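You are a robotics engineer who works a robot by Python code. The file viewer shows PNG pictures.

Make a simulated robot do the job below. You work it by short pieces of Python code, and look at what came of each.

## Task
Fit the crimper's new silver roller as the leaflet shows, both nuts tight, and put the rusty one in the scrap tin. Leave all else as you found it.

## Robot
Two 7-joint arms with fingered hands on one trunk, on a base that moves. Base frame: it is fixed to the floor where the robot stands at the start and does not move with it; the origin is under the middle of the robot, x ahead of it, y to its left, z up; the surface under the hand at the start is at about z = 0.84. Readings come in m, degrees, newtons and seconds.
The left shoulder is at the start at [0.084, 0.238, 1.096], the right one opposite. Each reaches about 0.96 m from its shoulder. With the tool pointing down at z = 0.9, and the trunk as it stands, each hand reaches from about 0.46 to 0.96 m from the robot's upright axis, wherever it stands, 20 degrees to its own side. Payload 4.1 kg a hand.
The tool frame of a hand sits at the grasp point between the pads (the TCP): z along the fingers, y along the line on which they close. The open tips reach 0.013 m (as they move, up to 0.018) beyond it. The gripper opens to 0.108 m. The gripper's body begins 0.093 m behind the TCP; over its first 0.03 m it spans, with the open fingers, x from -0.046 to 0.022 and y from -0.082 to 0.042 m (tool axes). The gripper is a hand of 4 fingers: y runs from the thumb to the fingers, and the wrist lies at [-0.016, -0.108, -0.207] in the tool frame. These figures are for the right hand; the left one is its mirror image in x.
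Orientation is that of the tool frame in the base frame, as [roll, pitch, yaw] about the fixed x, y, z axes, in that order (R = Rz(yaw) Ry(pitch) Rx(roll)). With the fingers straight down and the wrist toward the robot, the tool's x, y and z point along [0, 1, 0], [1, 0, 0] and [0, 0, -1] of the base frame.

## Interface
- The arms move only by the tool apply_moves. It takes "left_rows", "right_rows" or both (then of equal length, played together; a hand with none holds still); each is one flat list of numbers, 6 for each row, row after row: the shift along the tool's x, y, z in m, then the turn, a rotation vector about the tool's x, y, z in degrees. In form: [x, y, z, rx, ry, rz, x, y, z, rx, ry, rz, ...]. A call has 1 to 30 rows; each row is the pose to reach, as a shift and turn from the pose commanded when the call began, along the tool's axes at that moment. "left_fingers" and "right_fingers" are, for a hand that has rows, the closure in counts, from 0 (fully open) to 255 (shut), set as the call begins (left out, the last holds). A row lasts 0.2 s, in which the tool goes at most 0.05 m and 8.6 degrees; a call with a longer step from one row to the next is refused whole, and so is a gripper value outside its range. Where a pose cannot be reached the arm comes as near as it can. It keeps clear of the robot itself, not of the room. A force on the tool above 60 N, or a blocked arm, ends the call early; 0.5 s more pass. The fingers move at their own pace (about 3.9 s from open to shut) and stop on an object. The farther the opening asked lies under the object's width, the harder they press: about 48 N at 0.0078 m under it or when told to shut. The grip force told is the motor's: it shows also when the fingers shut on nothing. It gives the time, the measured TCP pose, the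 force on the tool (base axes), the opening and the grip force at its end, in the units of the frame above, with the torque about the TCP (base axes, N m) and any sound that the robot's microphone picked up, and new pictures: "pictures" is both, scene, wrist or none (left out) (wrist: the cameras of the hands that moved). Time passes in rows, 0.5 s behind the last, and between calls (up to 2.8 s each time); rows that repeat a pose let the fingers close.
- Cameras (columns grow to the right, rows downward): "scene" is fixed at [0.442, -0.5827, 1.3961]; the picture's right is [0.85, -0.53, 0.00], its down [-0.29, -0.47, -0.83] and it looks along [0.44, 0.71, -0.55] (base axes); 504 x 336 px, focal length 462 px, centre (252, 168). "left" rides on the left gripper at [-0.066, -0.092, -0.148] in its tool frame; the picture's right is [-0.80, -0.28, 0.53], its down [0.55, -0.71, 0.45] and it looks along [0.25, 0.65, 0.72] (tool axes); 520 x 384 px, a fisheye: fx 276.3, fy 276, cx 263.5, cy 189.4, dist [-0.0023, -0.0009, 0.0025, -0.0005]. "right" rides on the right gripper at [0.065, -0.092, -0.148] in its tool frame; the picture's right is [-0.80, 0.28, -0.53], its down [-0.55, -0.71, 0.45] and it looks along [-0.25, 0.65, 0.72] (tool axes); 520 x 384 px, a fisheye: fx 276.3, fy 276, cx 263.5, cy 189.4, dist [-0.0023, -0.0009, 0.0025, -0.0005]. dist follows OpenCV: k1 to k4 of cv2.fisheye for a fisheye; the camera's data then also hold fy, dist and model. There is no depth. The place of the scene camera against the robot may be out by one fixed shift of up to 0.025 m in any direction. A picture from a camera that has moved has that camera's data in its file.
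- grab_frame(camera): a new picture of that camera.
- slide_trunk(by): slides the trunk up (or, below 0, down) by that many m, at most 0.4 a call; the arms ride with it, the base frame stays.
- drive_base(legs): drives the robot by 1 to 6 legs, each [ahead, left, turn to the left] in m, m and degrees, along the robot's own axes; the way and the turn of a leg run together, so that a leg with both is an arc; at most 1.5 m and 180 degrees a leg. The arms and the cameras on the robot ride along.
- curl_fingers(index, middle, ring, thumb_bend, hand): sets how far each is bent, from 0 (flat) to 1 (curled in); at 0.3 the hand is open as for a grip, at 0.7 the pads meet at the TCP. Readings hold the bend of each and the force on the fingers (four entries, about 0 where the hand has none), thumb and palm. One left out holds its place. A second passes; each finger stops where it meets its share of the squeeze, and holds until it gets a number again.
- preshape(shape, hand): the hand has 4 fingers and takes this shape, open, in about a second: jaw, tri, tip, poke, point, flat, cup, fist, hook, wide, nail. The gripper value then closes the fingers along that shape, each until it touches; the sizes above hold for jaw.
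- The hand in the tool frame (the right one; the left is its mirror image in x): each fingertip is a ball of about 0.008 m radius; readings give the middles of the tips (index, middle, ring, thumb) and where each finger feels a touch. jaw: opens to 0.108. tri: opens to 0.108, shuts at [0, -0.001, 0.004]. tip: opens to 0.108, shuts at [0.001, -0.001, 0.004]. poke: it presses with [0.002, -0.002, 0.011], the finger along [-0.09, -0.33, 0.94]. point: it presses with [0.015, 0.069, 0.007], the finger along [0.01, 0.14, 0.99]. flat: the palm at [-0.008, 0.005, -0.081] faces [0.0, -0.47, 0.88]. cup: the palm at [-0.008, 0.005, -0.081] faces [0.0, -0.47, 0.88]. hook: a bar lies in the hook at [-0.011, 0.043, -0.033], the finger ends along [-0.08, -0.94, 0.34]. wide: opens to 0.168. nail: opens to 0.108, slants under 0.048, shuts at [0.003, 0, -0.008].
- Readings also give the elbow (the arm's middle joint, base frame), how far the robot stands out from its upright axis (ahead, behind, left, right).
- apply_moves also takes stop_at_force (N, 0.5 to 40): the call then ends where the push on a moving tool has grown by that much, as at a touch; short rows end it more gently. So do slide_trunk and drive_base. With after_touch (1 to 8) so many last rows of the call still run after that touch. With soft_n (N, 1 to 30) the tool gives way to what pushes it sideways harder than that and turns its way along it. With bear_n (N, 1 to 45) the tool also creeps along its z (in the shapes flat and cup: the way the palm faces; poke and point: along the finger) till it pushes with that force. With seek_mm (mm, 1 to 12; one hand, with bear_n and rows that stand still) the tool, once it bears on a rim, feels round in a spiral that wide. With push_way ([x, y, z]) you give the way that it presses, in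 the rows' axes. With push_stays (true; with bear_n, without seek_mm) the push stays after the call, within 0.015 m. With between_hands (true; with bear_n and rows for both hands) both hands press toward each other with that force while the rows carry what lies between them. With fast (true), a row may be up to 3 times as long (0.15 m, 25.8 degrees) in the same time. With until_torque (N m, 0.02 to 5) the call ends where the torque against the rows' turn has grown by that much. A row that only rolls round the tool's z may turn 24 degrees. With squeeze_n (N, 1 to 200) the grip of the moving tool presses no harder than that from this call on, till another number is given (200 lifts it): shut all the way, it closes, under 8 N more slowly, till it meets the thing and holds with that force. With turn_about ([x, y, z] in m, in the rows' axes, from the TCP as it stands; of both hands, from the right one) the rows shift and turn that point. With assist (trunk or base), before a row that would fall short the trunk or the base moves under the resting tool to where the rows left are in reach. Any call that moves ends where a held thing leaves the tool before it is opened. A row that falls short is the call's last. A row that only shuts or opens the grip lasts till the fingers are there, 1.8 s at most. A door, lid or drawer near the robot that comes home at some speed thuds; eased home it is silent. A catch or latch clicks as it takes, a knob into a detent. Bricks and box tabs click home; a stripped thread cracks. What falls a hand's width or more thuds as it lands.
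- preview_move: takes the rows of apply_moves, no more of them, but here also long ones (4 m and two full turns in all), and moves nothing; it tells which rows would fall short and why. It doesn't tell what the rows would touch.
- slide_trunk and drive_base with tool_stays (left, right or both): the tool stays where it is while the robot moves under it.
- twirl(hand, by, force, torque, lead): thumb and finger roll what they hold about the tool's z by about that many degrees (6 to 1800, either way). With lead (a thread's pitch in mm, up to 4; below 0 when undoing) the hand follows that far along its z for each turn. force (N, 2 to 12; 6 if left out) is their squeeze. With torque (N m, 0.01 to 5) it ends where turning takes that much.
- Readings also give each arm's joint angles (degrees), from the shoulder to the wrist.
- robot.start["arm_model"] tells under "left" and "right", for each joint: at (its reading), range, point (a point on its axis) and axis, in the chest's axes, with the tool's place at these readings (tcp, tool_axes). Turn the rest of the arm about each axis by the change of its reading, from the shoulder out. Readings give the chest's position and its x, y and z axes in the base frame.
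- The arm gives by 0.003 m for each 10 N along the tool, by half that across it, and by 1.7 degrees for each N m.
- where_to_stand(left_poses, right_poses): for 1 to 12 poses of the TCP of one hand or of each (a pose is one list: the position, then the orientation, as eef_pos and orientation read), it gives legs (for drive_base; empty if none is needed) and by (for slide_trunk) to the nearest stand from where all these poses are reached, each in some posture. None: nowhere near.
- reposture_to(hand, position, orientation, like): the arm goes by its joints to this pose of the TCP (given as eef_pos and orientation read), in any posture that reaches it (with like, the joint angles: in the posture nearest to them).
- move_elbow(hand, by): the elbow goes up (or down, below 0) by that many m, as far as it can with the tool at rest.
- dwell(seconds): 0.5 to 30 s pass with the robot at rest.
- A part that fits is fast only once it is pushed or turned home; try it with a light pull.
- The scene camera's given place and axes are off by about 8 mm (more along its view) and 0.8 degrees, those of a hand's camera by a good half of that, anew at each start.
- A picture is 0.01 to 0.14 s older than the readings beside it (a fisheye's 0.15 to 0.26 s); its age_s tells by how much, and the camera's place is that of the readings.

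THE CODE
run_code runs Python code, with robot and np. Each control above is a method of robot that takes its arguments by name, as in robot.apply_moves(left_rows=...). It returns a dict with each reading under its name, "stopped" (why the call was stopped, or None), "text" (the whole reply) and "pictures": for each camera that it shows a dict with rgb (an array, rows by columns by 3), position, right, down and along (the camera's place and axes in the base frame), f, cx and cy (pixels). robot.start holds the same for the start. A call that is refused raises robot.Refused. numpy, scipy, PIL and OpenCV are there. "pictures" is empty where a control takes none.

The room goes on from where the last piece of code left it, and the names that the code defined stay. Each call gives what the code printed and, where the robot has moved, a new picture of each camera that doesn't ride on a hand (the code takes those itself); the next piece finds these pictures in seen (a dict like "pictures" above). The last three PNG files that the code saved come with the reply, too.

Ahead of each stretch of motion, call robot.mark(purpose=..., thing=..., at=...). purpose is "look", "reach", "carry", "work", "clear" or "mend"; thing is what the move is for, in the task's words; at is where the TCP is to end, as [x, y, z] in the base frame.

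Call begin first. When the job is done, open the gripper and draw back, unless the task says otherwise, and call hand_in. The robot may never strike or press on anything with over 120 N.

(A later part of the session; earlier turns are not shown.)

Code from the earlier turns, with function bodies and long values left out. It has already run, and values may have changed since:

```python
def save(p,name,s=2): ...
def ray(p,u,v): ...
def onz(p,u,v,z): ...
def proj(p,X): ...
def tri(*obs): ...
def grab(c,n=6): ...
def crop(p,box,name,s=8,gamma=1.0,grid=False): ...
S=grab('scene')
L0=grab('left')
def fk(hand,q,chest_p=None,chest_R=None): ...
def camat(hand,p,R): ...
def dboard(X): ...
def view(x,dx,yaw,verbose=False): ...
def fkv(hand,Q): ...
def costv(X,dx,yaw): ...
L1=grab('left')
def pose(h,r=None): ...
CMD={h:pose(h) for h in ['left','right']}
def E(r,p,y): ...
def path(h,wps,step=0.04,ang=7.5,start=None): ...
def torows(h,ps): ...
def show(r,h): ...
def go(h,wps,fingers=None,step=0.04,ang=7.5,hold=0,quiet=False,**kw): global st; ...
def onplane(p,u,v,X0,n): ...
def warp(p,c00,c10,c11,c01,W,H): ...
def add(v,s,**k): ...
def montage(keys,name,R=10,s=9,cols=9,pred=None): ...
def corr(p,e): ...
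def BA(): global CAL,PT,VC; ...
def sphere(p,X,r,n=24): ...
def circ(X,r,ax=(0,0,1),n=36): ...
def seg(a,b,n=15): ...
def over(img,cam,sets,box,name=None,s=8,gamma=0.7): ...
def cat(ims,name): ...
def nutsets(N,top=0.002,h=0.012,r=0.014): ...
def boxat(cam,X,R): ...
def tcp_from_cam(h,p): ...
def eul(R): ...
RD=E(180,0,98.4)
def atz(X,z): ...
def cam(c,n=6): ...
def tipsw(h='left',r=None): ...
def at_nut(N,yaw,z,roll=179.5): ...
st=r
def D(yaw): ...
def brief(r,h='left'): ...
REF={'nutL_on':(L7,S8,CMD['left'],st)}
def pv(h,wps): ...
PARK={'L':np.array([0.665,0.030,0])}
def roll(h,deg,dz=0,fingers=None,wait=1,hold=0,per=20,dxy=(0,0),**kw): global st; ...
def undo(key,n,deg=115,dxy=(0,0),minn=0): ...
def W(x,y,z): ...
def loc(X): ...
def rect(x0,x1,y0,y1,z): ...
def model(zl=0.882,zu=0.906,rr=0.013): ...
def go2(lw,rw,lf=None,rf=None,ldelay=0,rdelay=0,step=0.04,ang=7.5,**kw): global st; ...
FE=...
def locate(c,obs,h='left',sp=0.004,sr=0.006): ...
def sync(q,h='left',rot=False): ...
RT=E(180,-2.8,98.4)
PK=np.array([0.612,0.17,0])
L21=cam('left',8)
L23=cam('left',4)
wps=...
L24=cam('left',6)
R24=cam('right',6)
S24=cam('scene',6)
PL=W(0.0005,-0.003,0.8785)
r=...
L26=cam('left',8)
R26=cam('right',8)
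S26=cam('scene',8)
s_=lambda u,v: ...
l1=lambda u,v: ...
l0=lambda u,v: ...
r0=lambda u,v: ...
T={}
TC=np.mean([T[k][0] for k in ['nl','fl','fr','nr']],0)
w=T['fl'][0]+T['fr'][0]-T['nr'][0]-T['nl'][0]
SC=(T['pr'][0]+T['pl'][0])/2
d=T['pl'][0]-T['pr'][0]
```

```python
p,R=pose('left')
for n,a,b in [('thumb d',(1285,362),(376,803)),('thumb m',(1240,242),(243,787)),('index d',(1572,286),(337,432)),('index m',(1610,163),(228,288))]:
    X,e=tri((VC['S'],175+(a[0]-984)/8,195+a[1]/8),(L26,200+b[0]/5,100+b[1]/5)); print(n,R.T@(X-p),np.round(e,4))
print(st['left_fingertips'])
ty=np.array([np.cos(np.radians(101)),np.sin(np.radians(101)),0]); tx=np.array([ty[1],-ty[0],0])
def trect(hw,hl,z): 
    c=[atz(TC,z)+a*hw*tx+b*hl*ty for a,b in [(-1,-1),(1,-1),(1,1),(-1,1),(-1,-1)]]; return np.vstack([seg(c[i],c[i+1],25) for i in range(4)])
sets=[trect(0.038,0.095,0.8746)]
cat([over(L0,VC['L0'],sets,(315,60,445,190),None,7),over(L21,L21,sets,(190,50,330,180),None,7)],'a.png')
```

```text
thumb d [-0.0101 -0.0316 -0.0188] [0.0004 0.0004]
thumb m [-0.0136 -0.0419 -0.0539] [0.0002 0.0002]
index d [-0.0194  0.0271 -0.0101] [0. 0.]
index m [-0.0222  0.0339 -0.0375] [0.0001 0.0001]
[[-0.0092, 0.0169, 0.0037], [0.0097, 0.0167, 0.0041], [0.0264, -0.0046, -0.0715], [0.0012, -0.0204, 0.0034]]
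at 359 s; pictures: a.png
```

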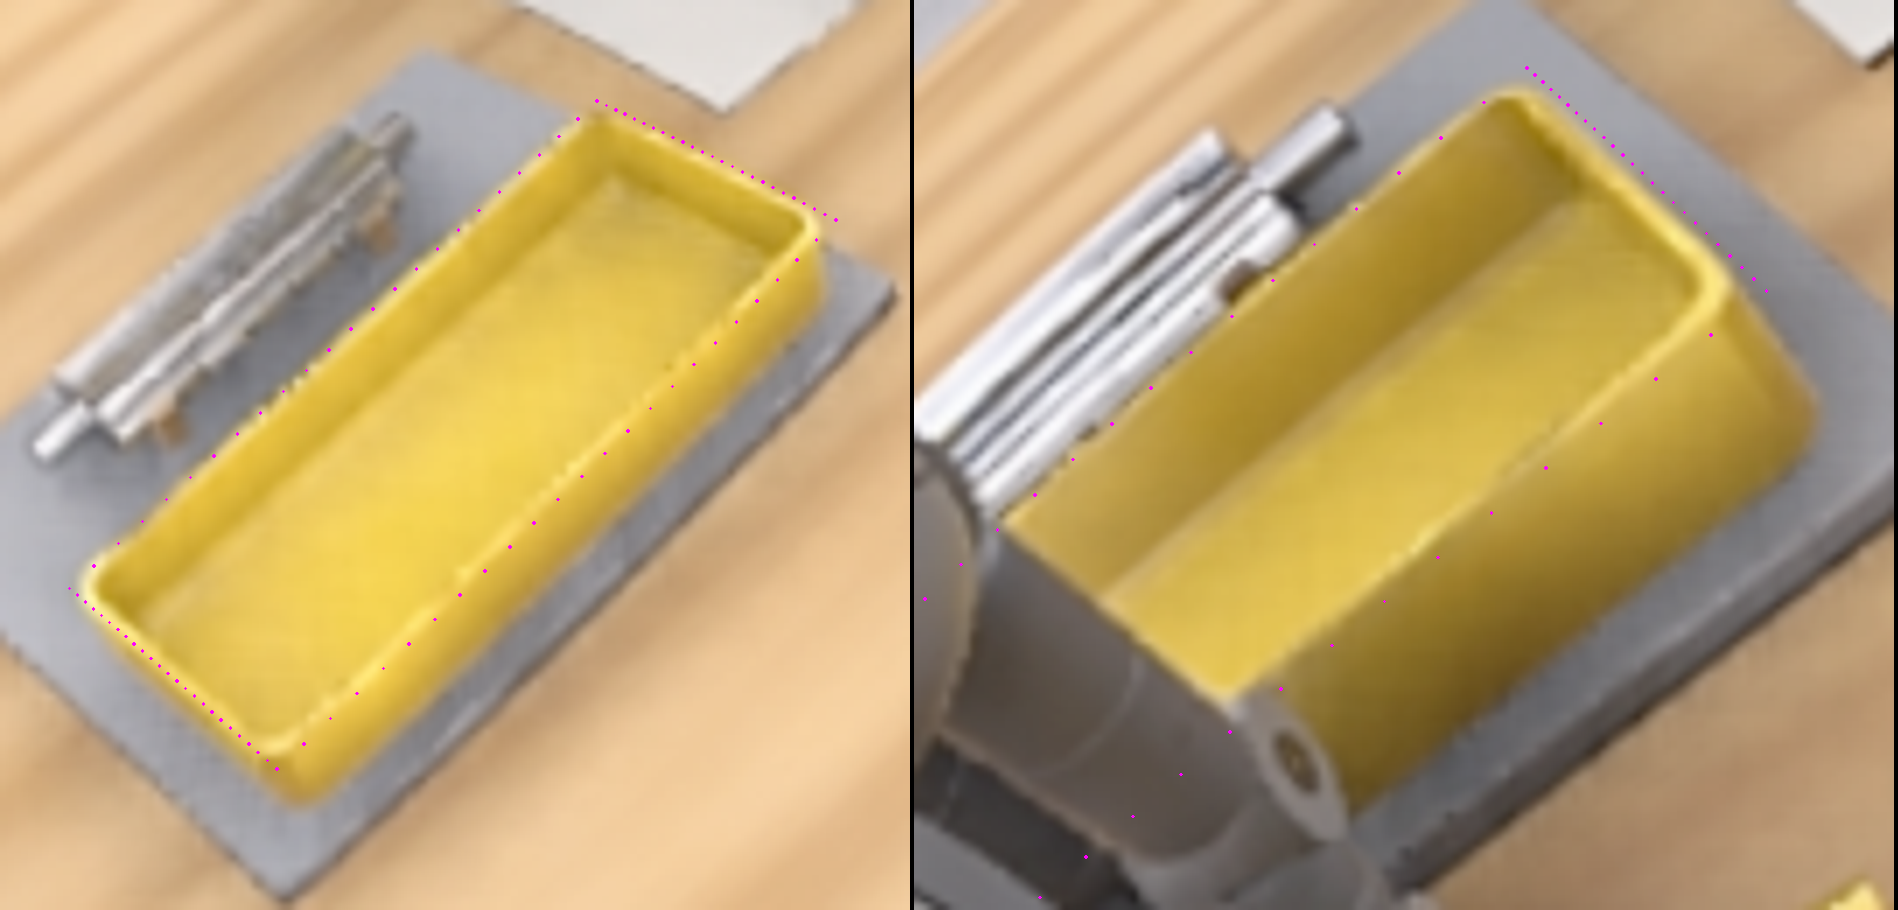

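```python
RTin=D(101); PTin=atz(TC,0)+0.0022*tx-0.003*ty
CMD['left']=(CMD['left'][0]+[0.001,0,0],CMD['left'][1])
wps=[(PL+[0.003,0.003,0.095],RD,0.02),([0.70,0.03,0.975],RTin),(atz(PTin-0.02*ty,0.94),RTin),(atz(PTin,0.90),RTin,0.02)]
if pv('left',wps):
    robot.mark(purpose='carry',thing='rusty roller',at=list(atz(PTin,0.866)))
    r=go('left',wps,step=0.035,hold=1); brief(r)
L27=cam('left',8); S27=cam('scene',8); print(PTin,tcp_from_cam('left',L27['raw'])[0])
sets=[trect(0.0375,0.094,0.8746),circ(T['pr'][0],0.004,ty),circ(T['pl'][0],0.004,ty)]
cat([over(L27,L27,sets,(150,110,410,350),None,4),over(S27,S27,sets,(115,120,235,220),None,7)],'a.png')
```

```text
t 363.9 stop None pos [0.7202, 0.1971, 0.9004] [-179.8, 0.1, 101.0] F [-0.8, -0.2, -2.3] T [-0.03, 0.02, 0.0] w 0.0209 g 20.1 ff [9.1, 8.8, 0.0, 0.1, 17.9, 0.0] q [42.6, 87.8, -95.2, 118.1, 12.6, -56.0, 126.6] elb [0.508, 0.4314, 1.3342]
  >> ["left joints allow a turn about the tool's z of: [360.0, -80.0]"]
363.9 None [0.7202, 0.1971, 0.9004] [-179.8, 0.1, 101.0] F [-0.8, -0.2, -2.3] T [-0.03, 0.02, 0.0] w 0.0209 ff [9.1, 8.8, 0.0, 17.9] touch [[-0.0103, 0.0122, 0.0039], [0.0085, 0.0109, 0.0037], [0.0011, -0.0149, 0.0032]]
[0.718  0.1962 0.    ] [0.7174 0.1969 0.8997]
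at 364 s; pictures: scene, a.png
```

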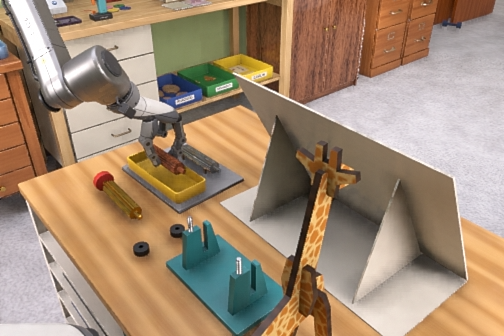

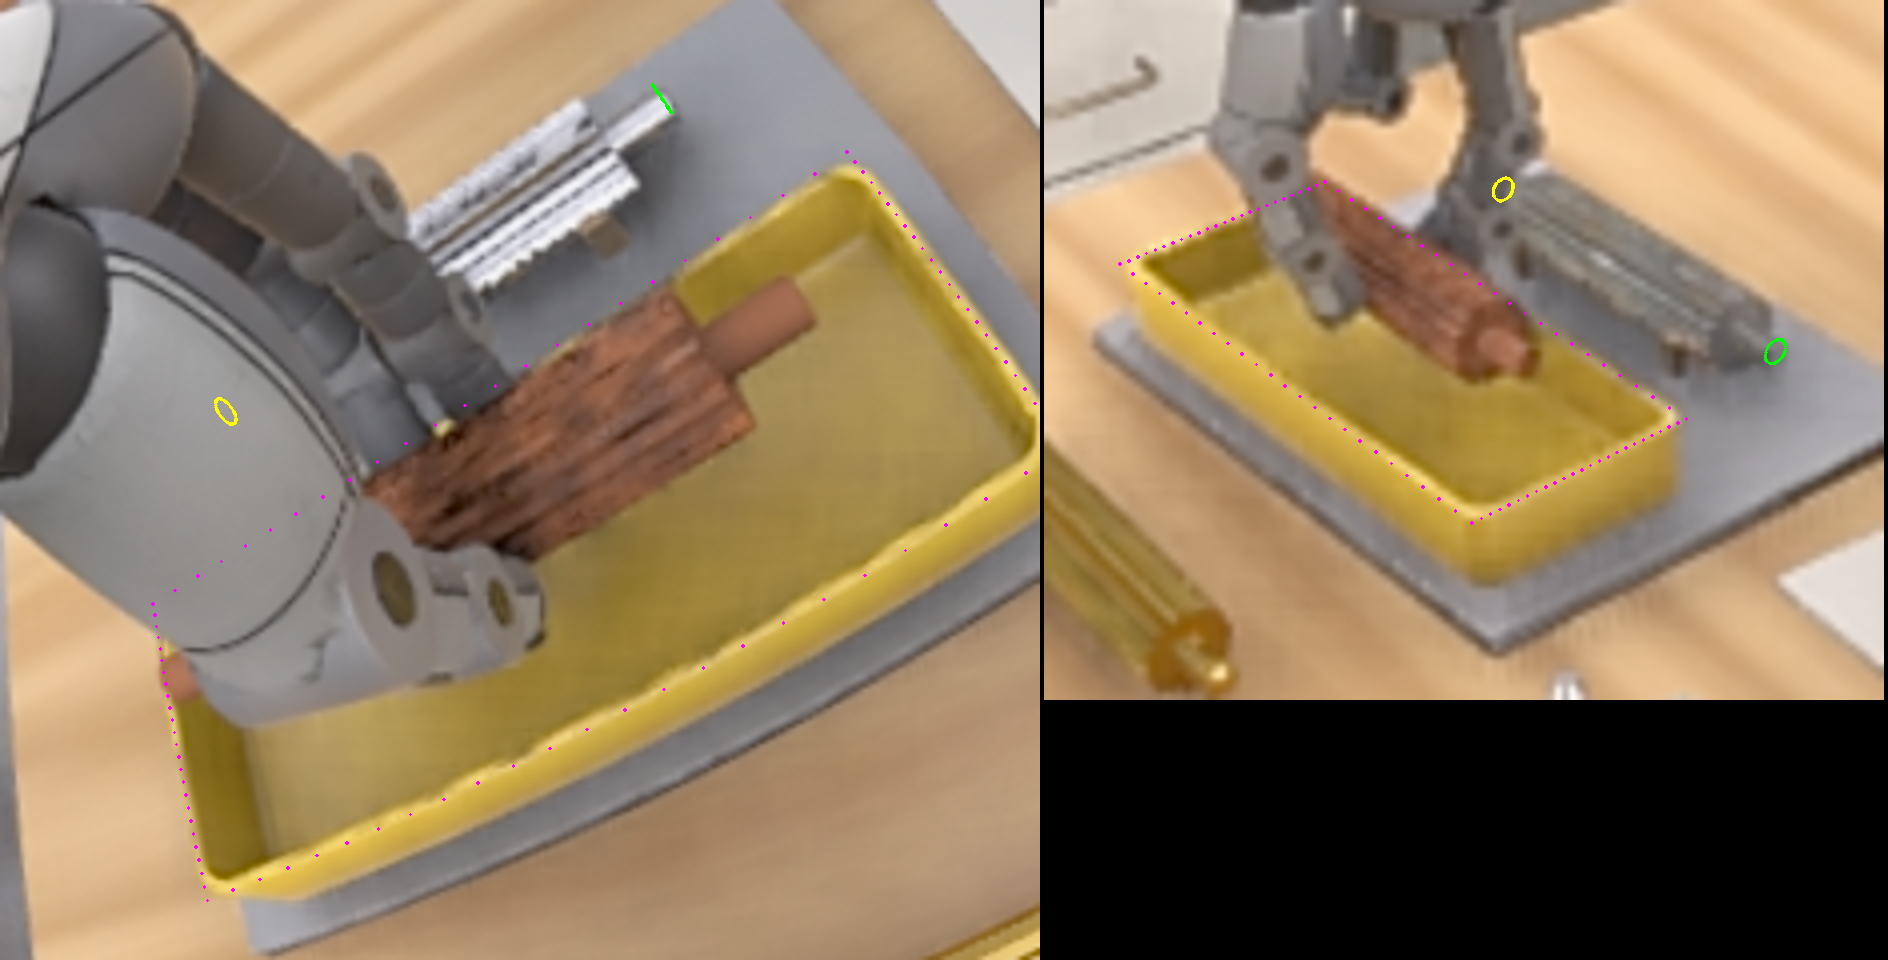

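```python
r=go('left',[(atz(PTin,0.876),RTin,0.005),(atz(PTin,0.8635),RTin,0.002)],stop_at_force=2.2); brief(r); print(r.get('left_touch'))
L28=cam('left',8); S28=cam('scene',8)
cat([over(L28,L28,sets,(150,110,410,350),None,4),over(S28,S28,sets,(115,120,235,220),None,7)],'a.png')
```

```text
t 365.6 stop stopped in row 6 (left hand): the force on the tool changed by as much as was asked; the commanded pose now lies on the row's line, as far along as the tool got pos [0.7187, 0.1971, 0.8789] [-179.9, 0.1, 101.0] F [-0.8, -0.9, -1.3] T [0.0, -0.05, 0.0] w 0.021 g 20.3 ff [9.5, 10.2, 0.1, 0.1, 18.7, 0.1] q [40.5, 85.3, -94.8, 115.4, 10.7, -55.6, 128.0] elb [0.512, 0.4255, 1.3181]
  >> ["left joints allow a turn about the tool's z of: [360.0, -80.0]", "stopped in row 6 (left hand): the force on the tool changed by as much as was asked; the commanded pose now lies on the row's line, as far along as the tool got"]
365.6 stopped in row 6 (left hand): the force on the tool changed by as much as was asked; the commanded pose now lies on the row's line, as far along as the tool got [0.7187, 0.1971, 0.8789] [-179.9, 0.1, 101.0] F [-0.8, -0.9, -1.3] T [0.0, -0.05, 0.0] w 0.021 ff [9.5, 10.2, 0.1, 18.7] touch [[-0.0098, 0.011, 0.0038], [0.009, 0.0141, 0.0038], [0.0012, -0.0161, 0.0026]]
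[[-0.0098, 0.011, 0.0038], [0.009, 0.0141, 0.0038], None, [0.0012, -0.0161, 0.0026]]
at 366 s; pictures: scene, a.png
```

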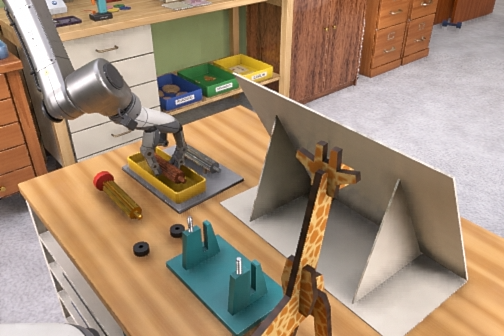

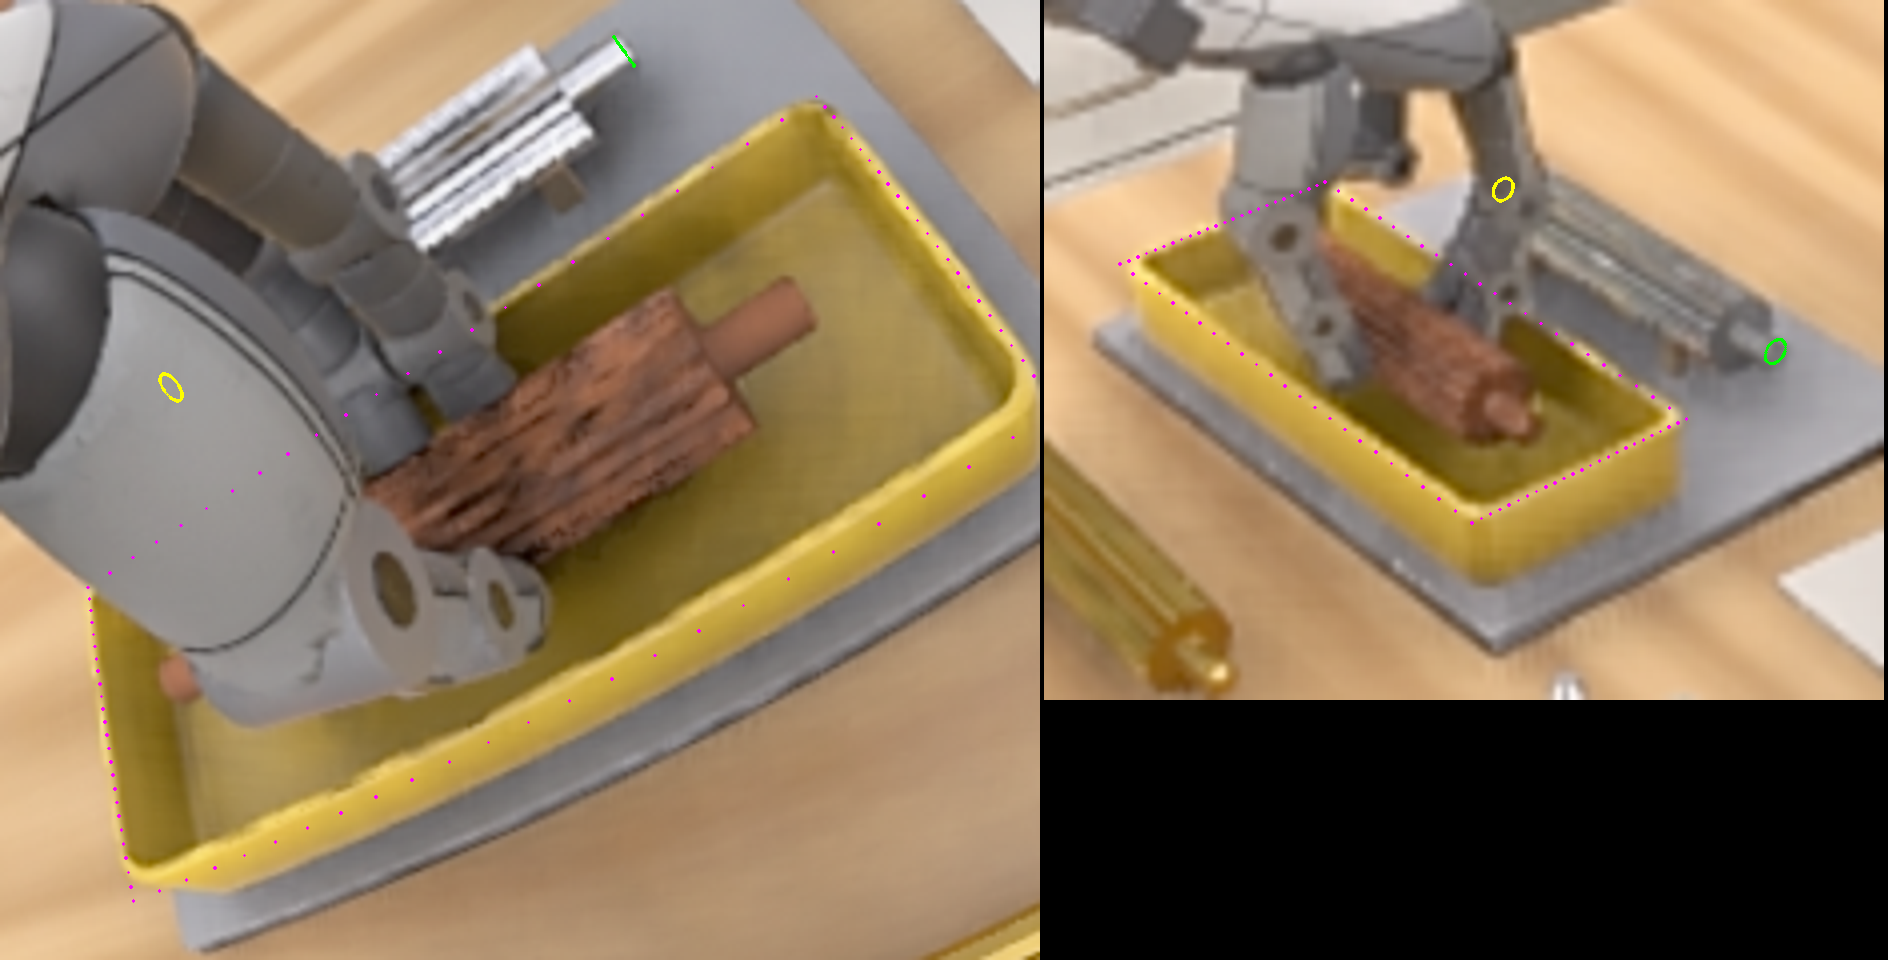

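```python
CMD['left']=(atz(PTin,0.8788),RTin)
r=go('left',[(atz(PTin,0.8635),RTin,0.002)],stop_at_force=3,hold=2); brief(r); print(r.get('left_touch'))
L28=cam('left',8); S28=cam('scene',8)
cat([over(L28,L28,sets,(150,110,410,350),None,4),over(S28,S28,sets,(115,120,235,220),None,7)],'a.png')
```

```text
t 366.8 stop stopped in row 3 (left hand): the force on the tool changed by as much as was asked; the commanded pose now lies on the row's line, as far along as the tool got pos [0.7185, 0.1969, 0.8785] [-179.9, 0.1, 101.0] F [-0.7, 0.1, -1.5] T [-0.01, -0.02, 0.02] w 0.021 g 19.4 ff [9.5, 10.5, 0.0, 0.0, 18.8, 0.0] q [40.4, 85.2, -94.7, 115.3, 10.7, -55.7, 128.0] elb [0.512, 0.4255, 1.3181]
  >> ["left joints allow a turn about the tool's z of: [360.0, -80.0]", "stopped in row 3 (left hand): the force on the tool changed by as much as was asked; the commanded pose now lies on the row's line, as far along as the tool got"]
366.8 stopped in row 3 (left hand): the force on the tool changed by as much as was asked; the commanded pose now lies on the row's line, as far along as the tool got [0.7185, 0.1969, 0.8785] [-179.9, 0.1, 101.0] F [-0.7, 0.1, -1.5] T [-0.01, -0.02, 0.02] w 0.021 ff [9.5, 10.5, 0.0, 18.8] touch [[-0.0098, 0.0125, 0.0034], [0.0087, 0.0144, 0.0038], [0.0012, -0.0154, 0.0021]]
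[[-0.0098, 0.0125, 0.0034], [0.0087, 0.0144, 0.0038], None, [0.0012, -0.0154, 0.0021]]
at 367 s; pictures: scene, a.png
```

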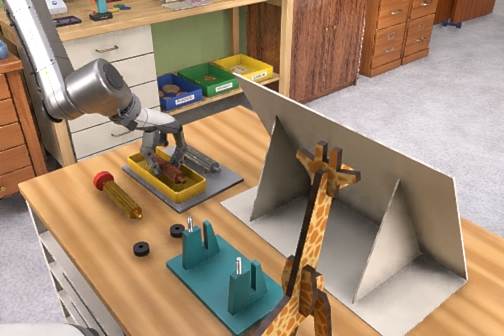

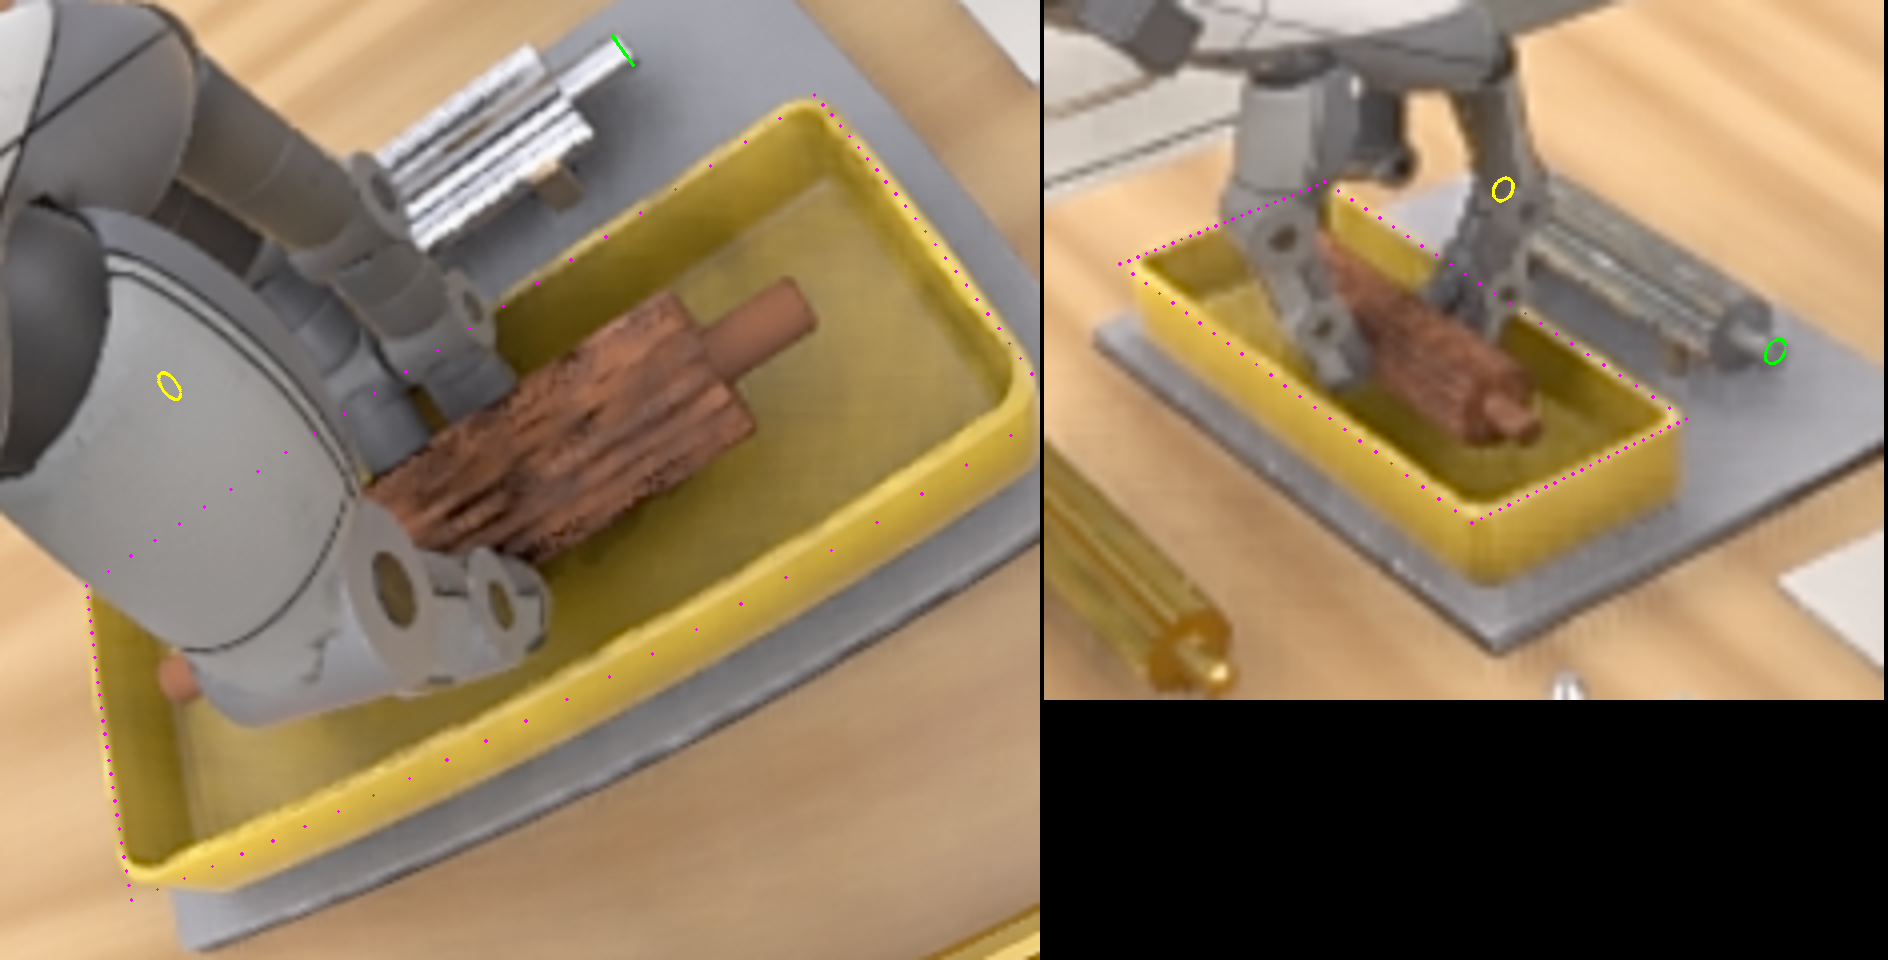

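```python
CMD['left']=(atz(PTin,0.8785),RTin)
P2=PTin-0.0025*tx
r=go('left',[(atz(P2,0.8785),RTin,0.003),(atz(P2,0.871),RTin,0.002)],stop_at_force=3,hold=2); brief(r)
L28=cam('left',8); S28=cam('scene',8)
cat([over(L28,L28,sets,(150,110,410,350),None,4),over(S28,S28,sets,(115,120,235,220),None,7)],'a.png')
```

```text
t 368.0 stop stopped in row 4 (left hand): the force on the tool changed by as much as was asked; the commanded pose now lies on the row's line, as far along as the tool got pos [0.7167, 0.1963, 0.8783] [-179.9, 0.1, 101.0] F [-0.1, -0.4, -1.7] T [-0.01, -0.04, -0.03] w 0.0209 g 20.0 ff [9.8, 9.7, 0.0, 0.0, 18.5, 0.0] q [40.1, 85.2, -94.6, 115.7, 10.4, -56.1, 128.2] elb [0.5101, 0.4243, 1.3166]
  >> ["left joints allow a turn about the tool's z of: [360.0, -80.0]", "stopped in row 4 (left hand): the force on the tool changed by as much as was asked; the commanded pose now lies on the row's line, as far along as the tool got"]
368.0 stopped in row 4 (left hand): the force on the tool changed by as much as was asked; the commanded pose now lies on the row's line, as far along as the tool got [0.7167, 0.1963, 0.8783] [-179.9, 0.1, 101.0] F [-0.1, -0.4, -1.7] T [-0.01, -0.04, -0.03] w 0.0209 ff [9.8, 9.7, 0.0, 18.5] touch [[-0.0104, 0.0114, 0.0037], [0.0106, 0.0122, 0.0045], [0.0006, -0.0156, 0.0035]]
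at 368 s; pictures: scene, a.png
```

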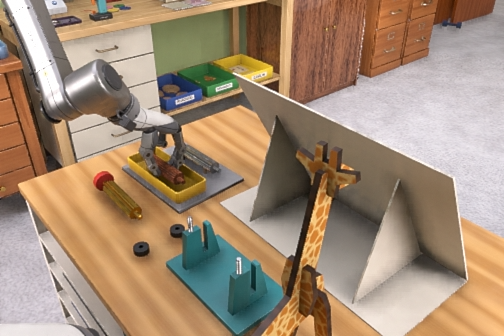

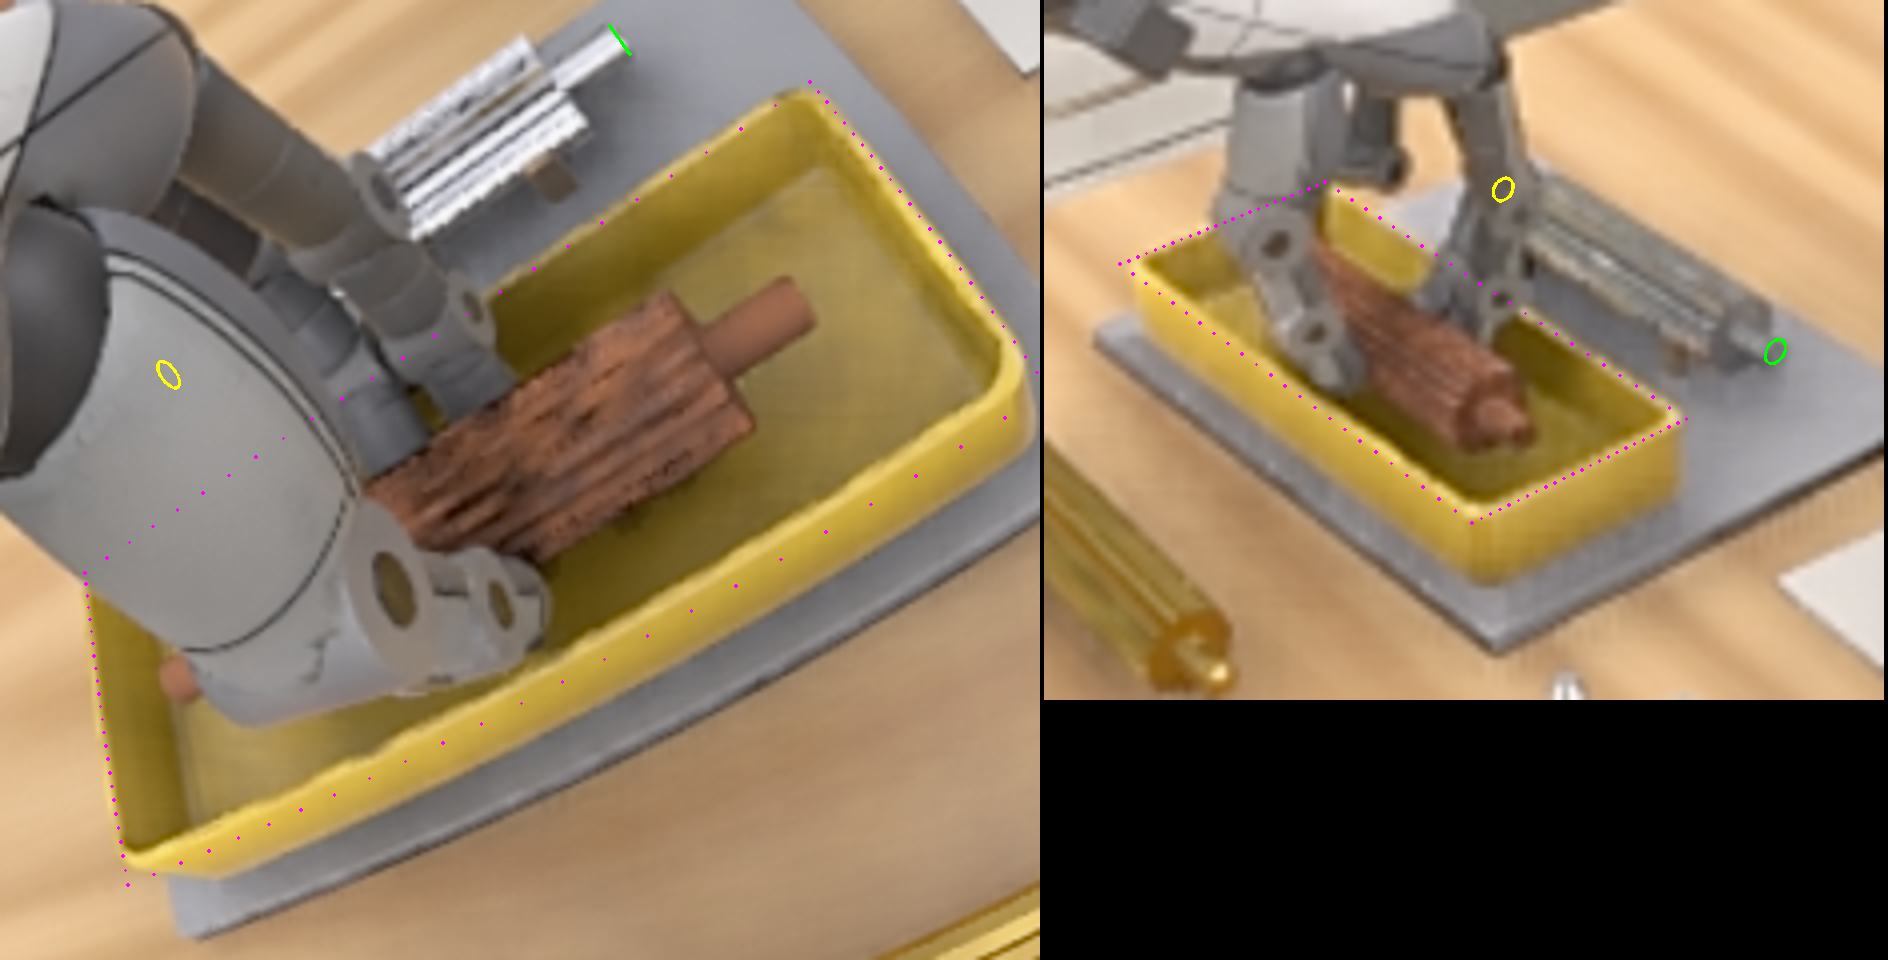

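```python
CMD['left']=(np.array([0.7162,0.1962,0.8783]),RTin)
robot.mark(purpose='clear',thing='rusty roller',at=[0.716,0.196,0.92])
r=roll('left',0,fingers=180,wait=1,hold=1); show(r,'left')
RS=D(101.3); sy=RS[:,0]; sx=RS[:,1]
PS=atz(SC,0)-0.003*sy+0.0013*sx
if max(r['left_finger forces'])<3:
    robot.mark(purpose='reach',thing='new silver roller',at=list(atz(PS,0.866)))
    r=go('left',[([0.717,0.197,0.91],RTin,0.016)],quiet=True)
    wps=[(atz(PS-0.02*sx,0.92),RS,0.03),(atz(PS,0.905),RS,0.02)]
    if pv('left',wps+[(atz(PS,0.866),RS)]): r=go('left',wps,fingers=150,hold=1)
L29=cam('left',8); S29=cam('scene',8); print(PS,tcp_from_cam('left',L29['raw'])[0])
def rollerset(C,ax): return [np.vstack([circ(C+ax*y,rr,ax) for y,rr in [(-.0535,.014),(.0535,.014),(-.0705,.0042),(.0705,.0042)]])]
sets=[trect(0.0375,0.094,0.8746)]+rollerset(SC,sy)
cat([over(L29,L29,sets,(150,110,410,350),None,4),over(S29,S29,sets,(115,120,235,220),None,7)],'a.png')
```

```text
t 369.9 stop None pos [0.7164, 0.1959, 0.8787] [180.0, 0.1, 101.0] F [0.3, -0.9, 2.8] T [0.04, -0.07, 0.03] w 0.0315 g 0.0 ff [0.1, 3.9, 0.1, 0.0, 2.3, 0.0] q [40.1, 85.2, -94.5, 115.7, 10.5, -56.1, 128.1] elb [0.5101, 0.4243, 1.3166]
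  >> ["left joints allow a turn about the tool's z of: [360.0, -80.0]"]
[0.8056 0.2135 0.    ] [0.7135 0.1966 0.878 ]
at 370 s; pictures: scene, a.png
```

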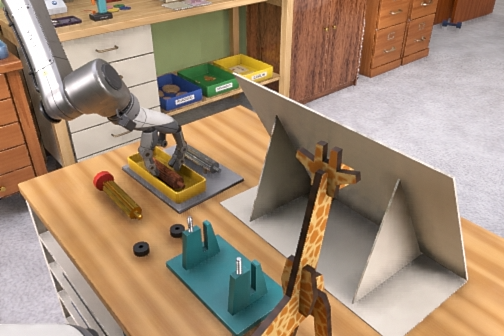

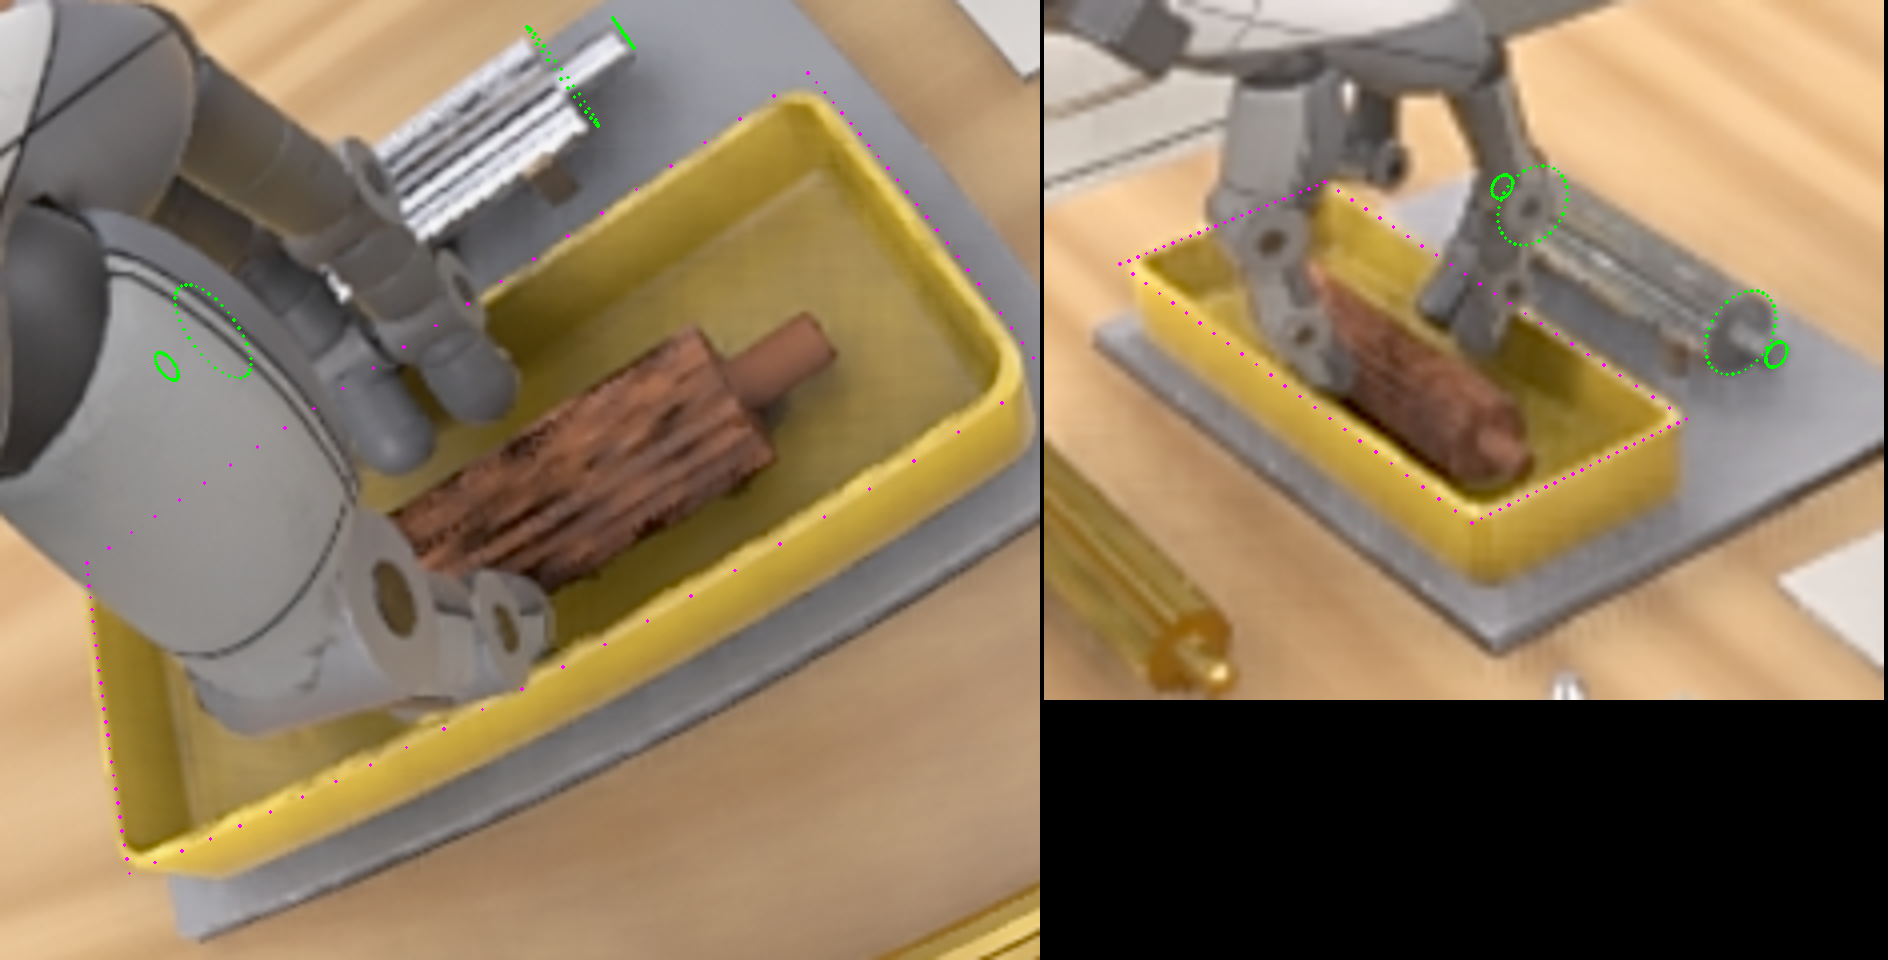

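```python
print(st.get('left_touch'))
r=go('left',[([0.7162,0.1962,0.89],RTin,0.004),([0.717,0.197,0.91],RTin,0.02)],fingers=190)
robot.mark(purpose='reach',thing='new silver roller',at=list(atz(PS,0.866)))
wps=[(atz(PS-0.02*sx,0.915),RS,0.03),(atz(PS,0.90),RS,0.015)]
if abs(r['left_wrist_force'][2])<1.5 and pv('left',wps+[(atz(PS,0.866),RS)]): r=go('left',wps,fingers=163,hold=1)
L29=cam('left',8); S29=cam('scene',8); print(PS,tcp_from_cam('left',L29['raw'])[0],r['left_fingertips'])
cat([over(L29,L29,sets,(150,130,410,370),None,4),over(S29,S29,sets,(115,120,235,220),None,7)],'a.png'); save(L29,'l.png',3)
```

```text
[None, [0.01, 0.0361, 0.0025], None, [0.0011, -0.0324, 0.0034]]
t 370.8 stop stopped in row 3 (left hand): the held thing left the tool; the commanded pose is now the measured one pos [0.716, 0.197, 0.8891] [-179.9, 0.1, 101.0] F [1.1, -1.0, 0.7] T [-0.06, -0.02, -0.01] w 0.0265 g 0.1 ff [0.0, 0.1, 0.1, 0.1, 0.0, 0.0] q [40.5, 86.4, -94.2, 117.0, 11.2, -56.3, 127.4] elb [0.5095, 0.4289, 1.3218]
  >> ["left joints allow a turn about the tool's z of: [360.0, -80.0]", 'stopped in row 3 (left hand): the held thing left the tool; the commanded pose is now the measured one']
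t 372.5 stop None pos [0.805, 0.2126, 0.9] [-179.8, 0.1, 101.0] F [-0.2, -0.4, 0.0] T [0.01, 0.01, -0.02] w 0.036 g 0.1 ff [0.0, 0.0, 0.0, 0.1, 0.0, 0.0] q [45.0, 84.5, -91.9, 103.6, 22.1, -46.6, 116.4] elb [0.5248, 0.4125, 1.3226]
  >> ["left joints allow a turn about the tool's z of: [160.0, -110.0]"]
[0.8056 0.2135 0.    ] [0.8028 0.2116 0.8992] [[-0.0083, 0.0269, 0.0052], [0.0094, 0.0282, 0.0058], [0.0266, -0.0067, -0.06], [0.0017, -0.0285, 0.0037]]
at 372 s; pictures: scene, a.png, l.png
```

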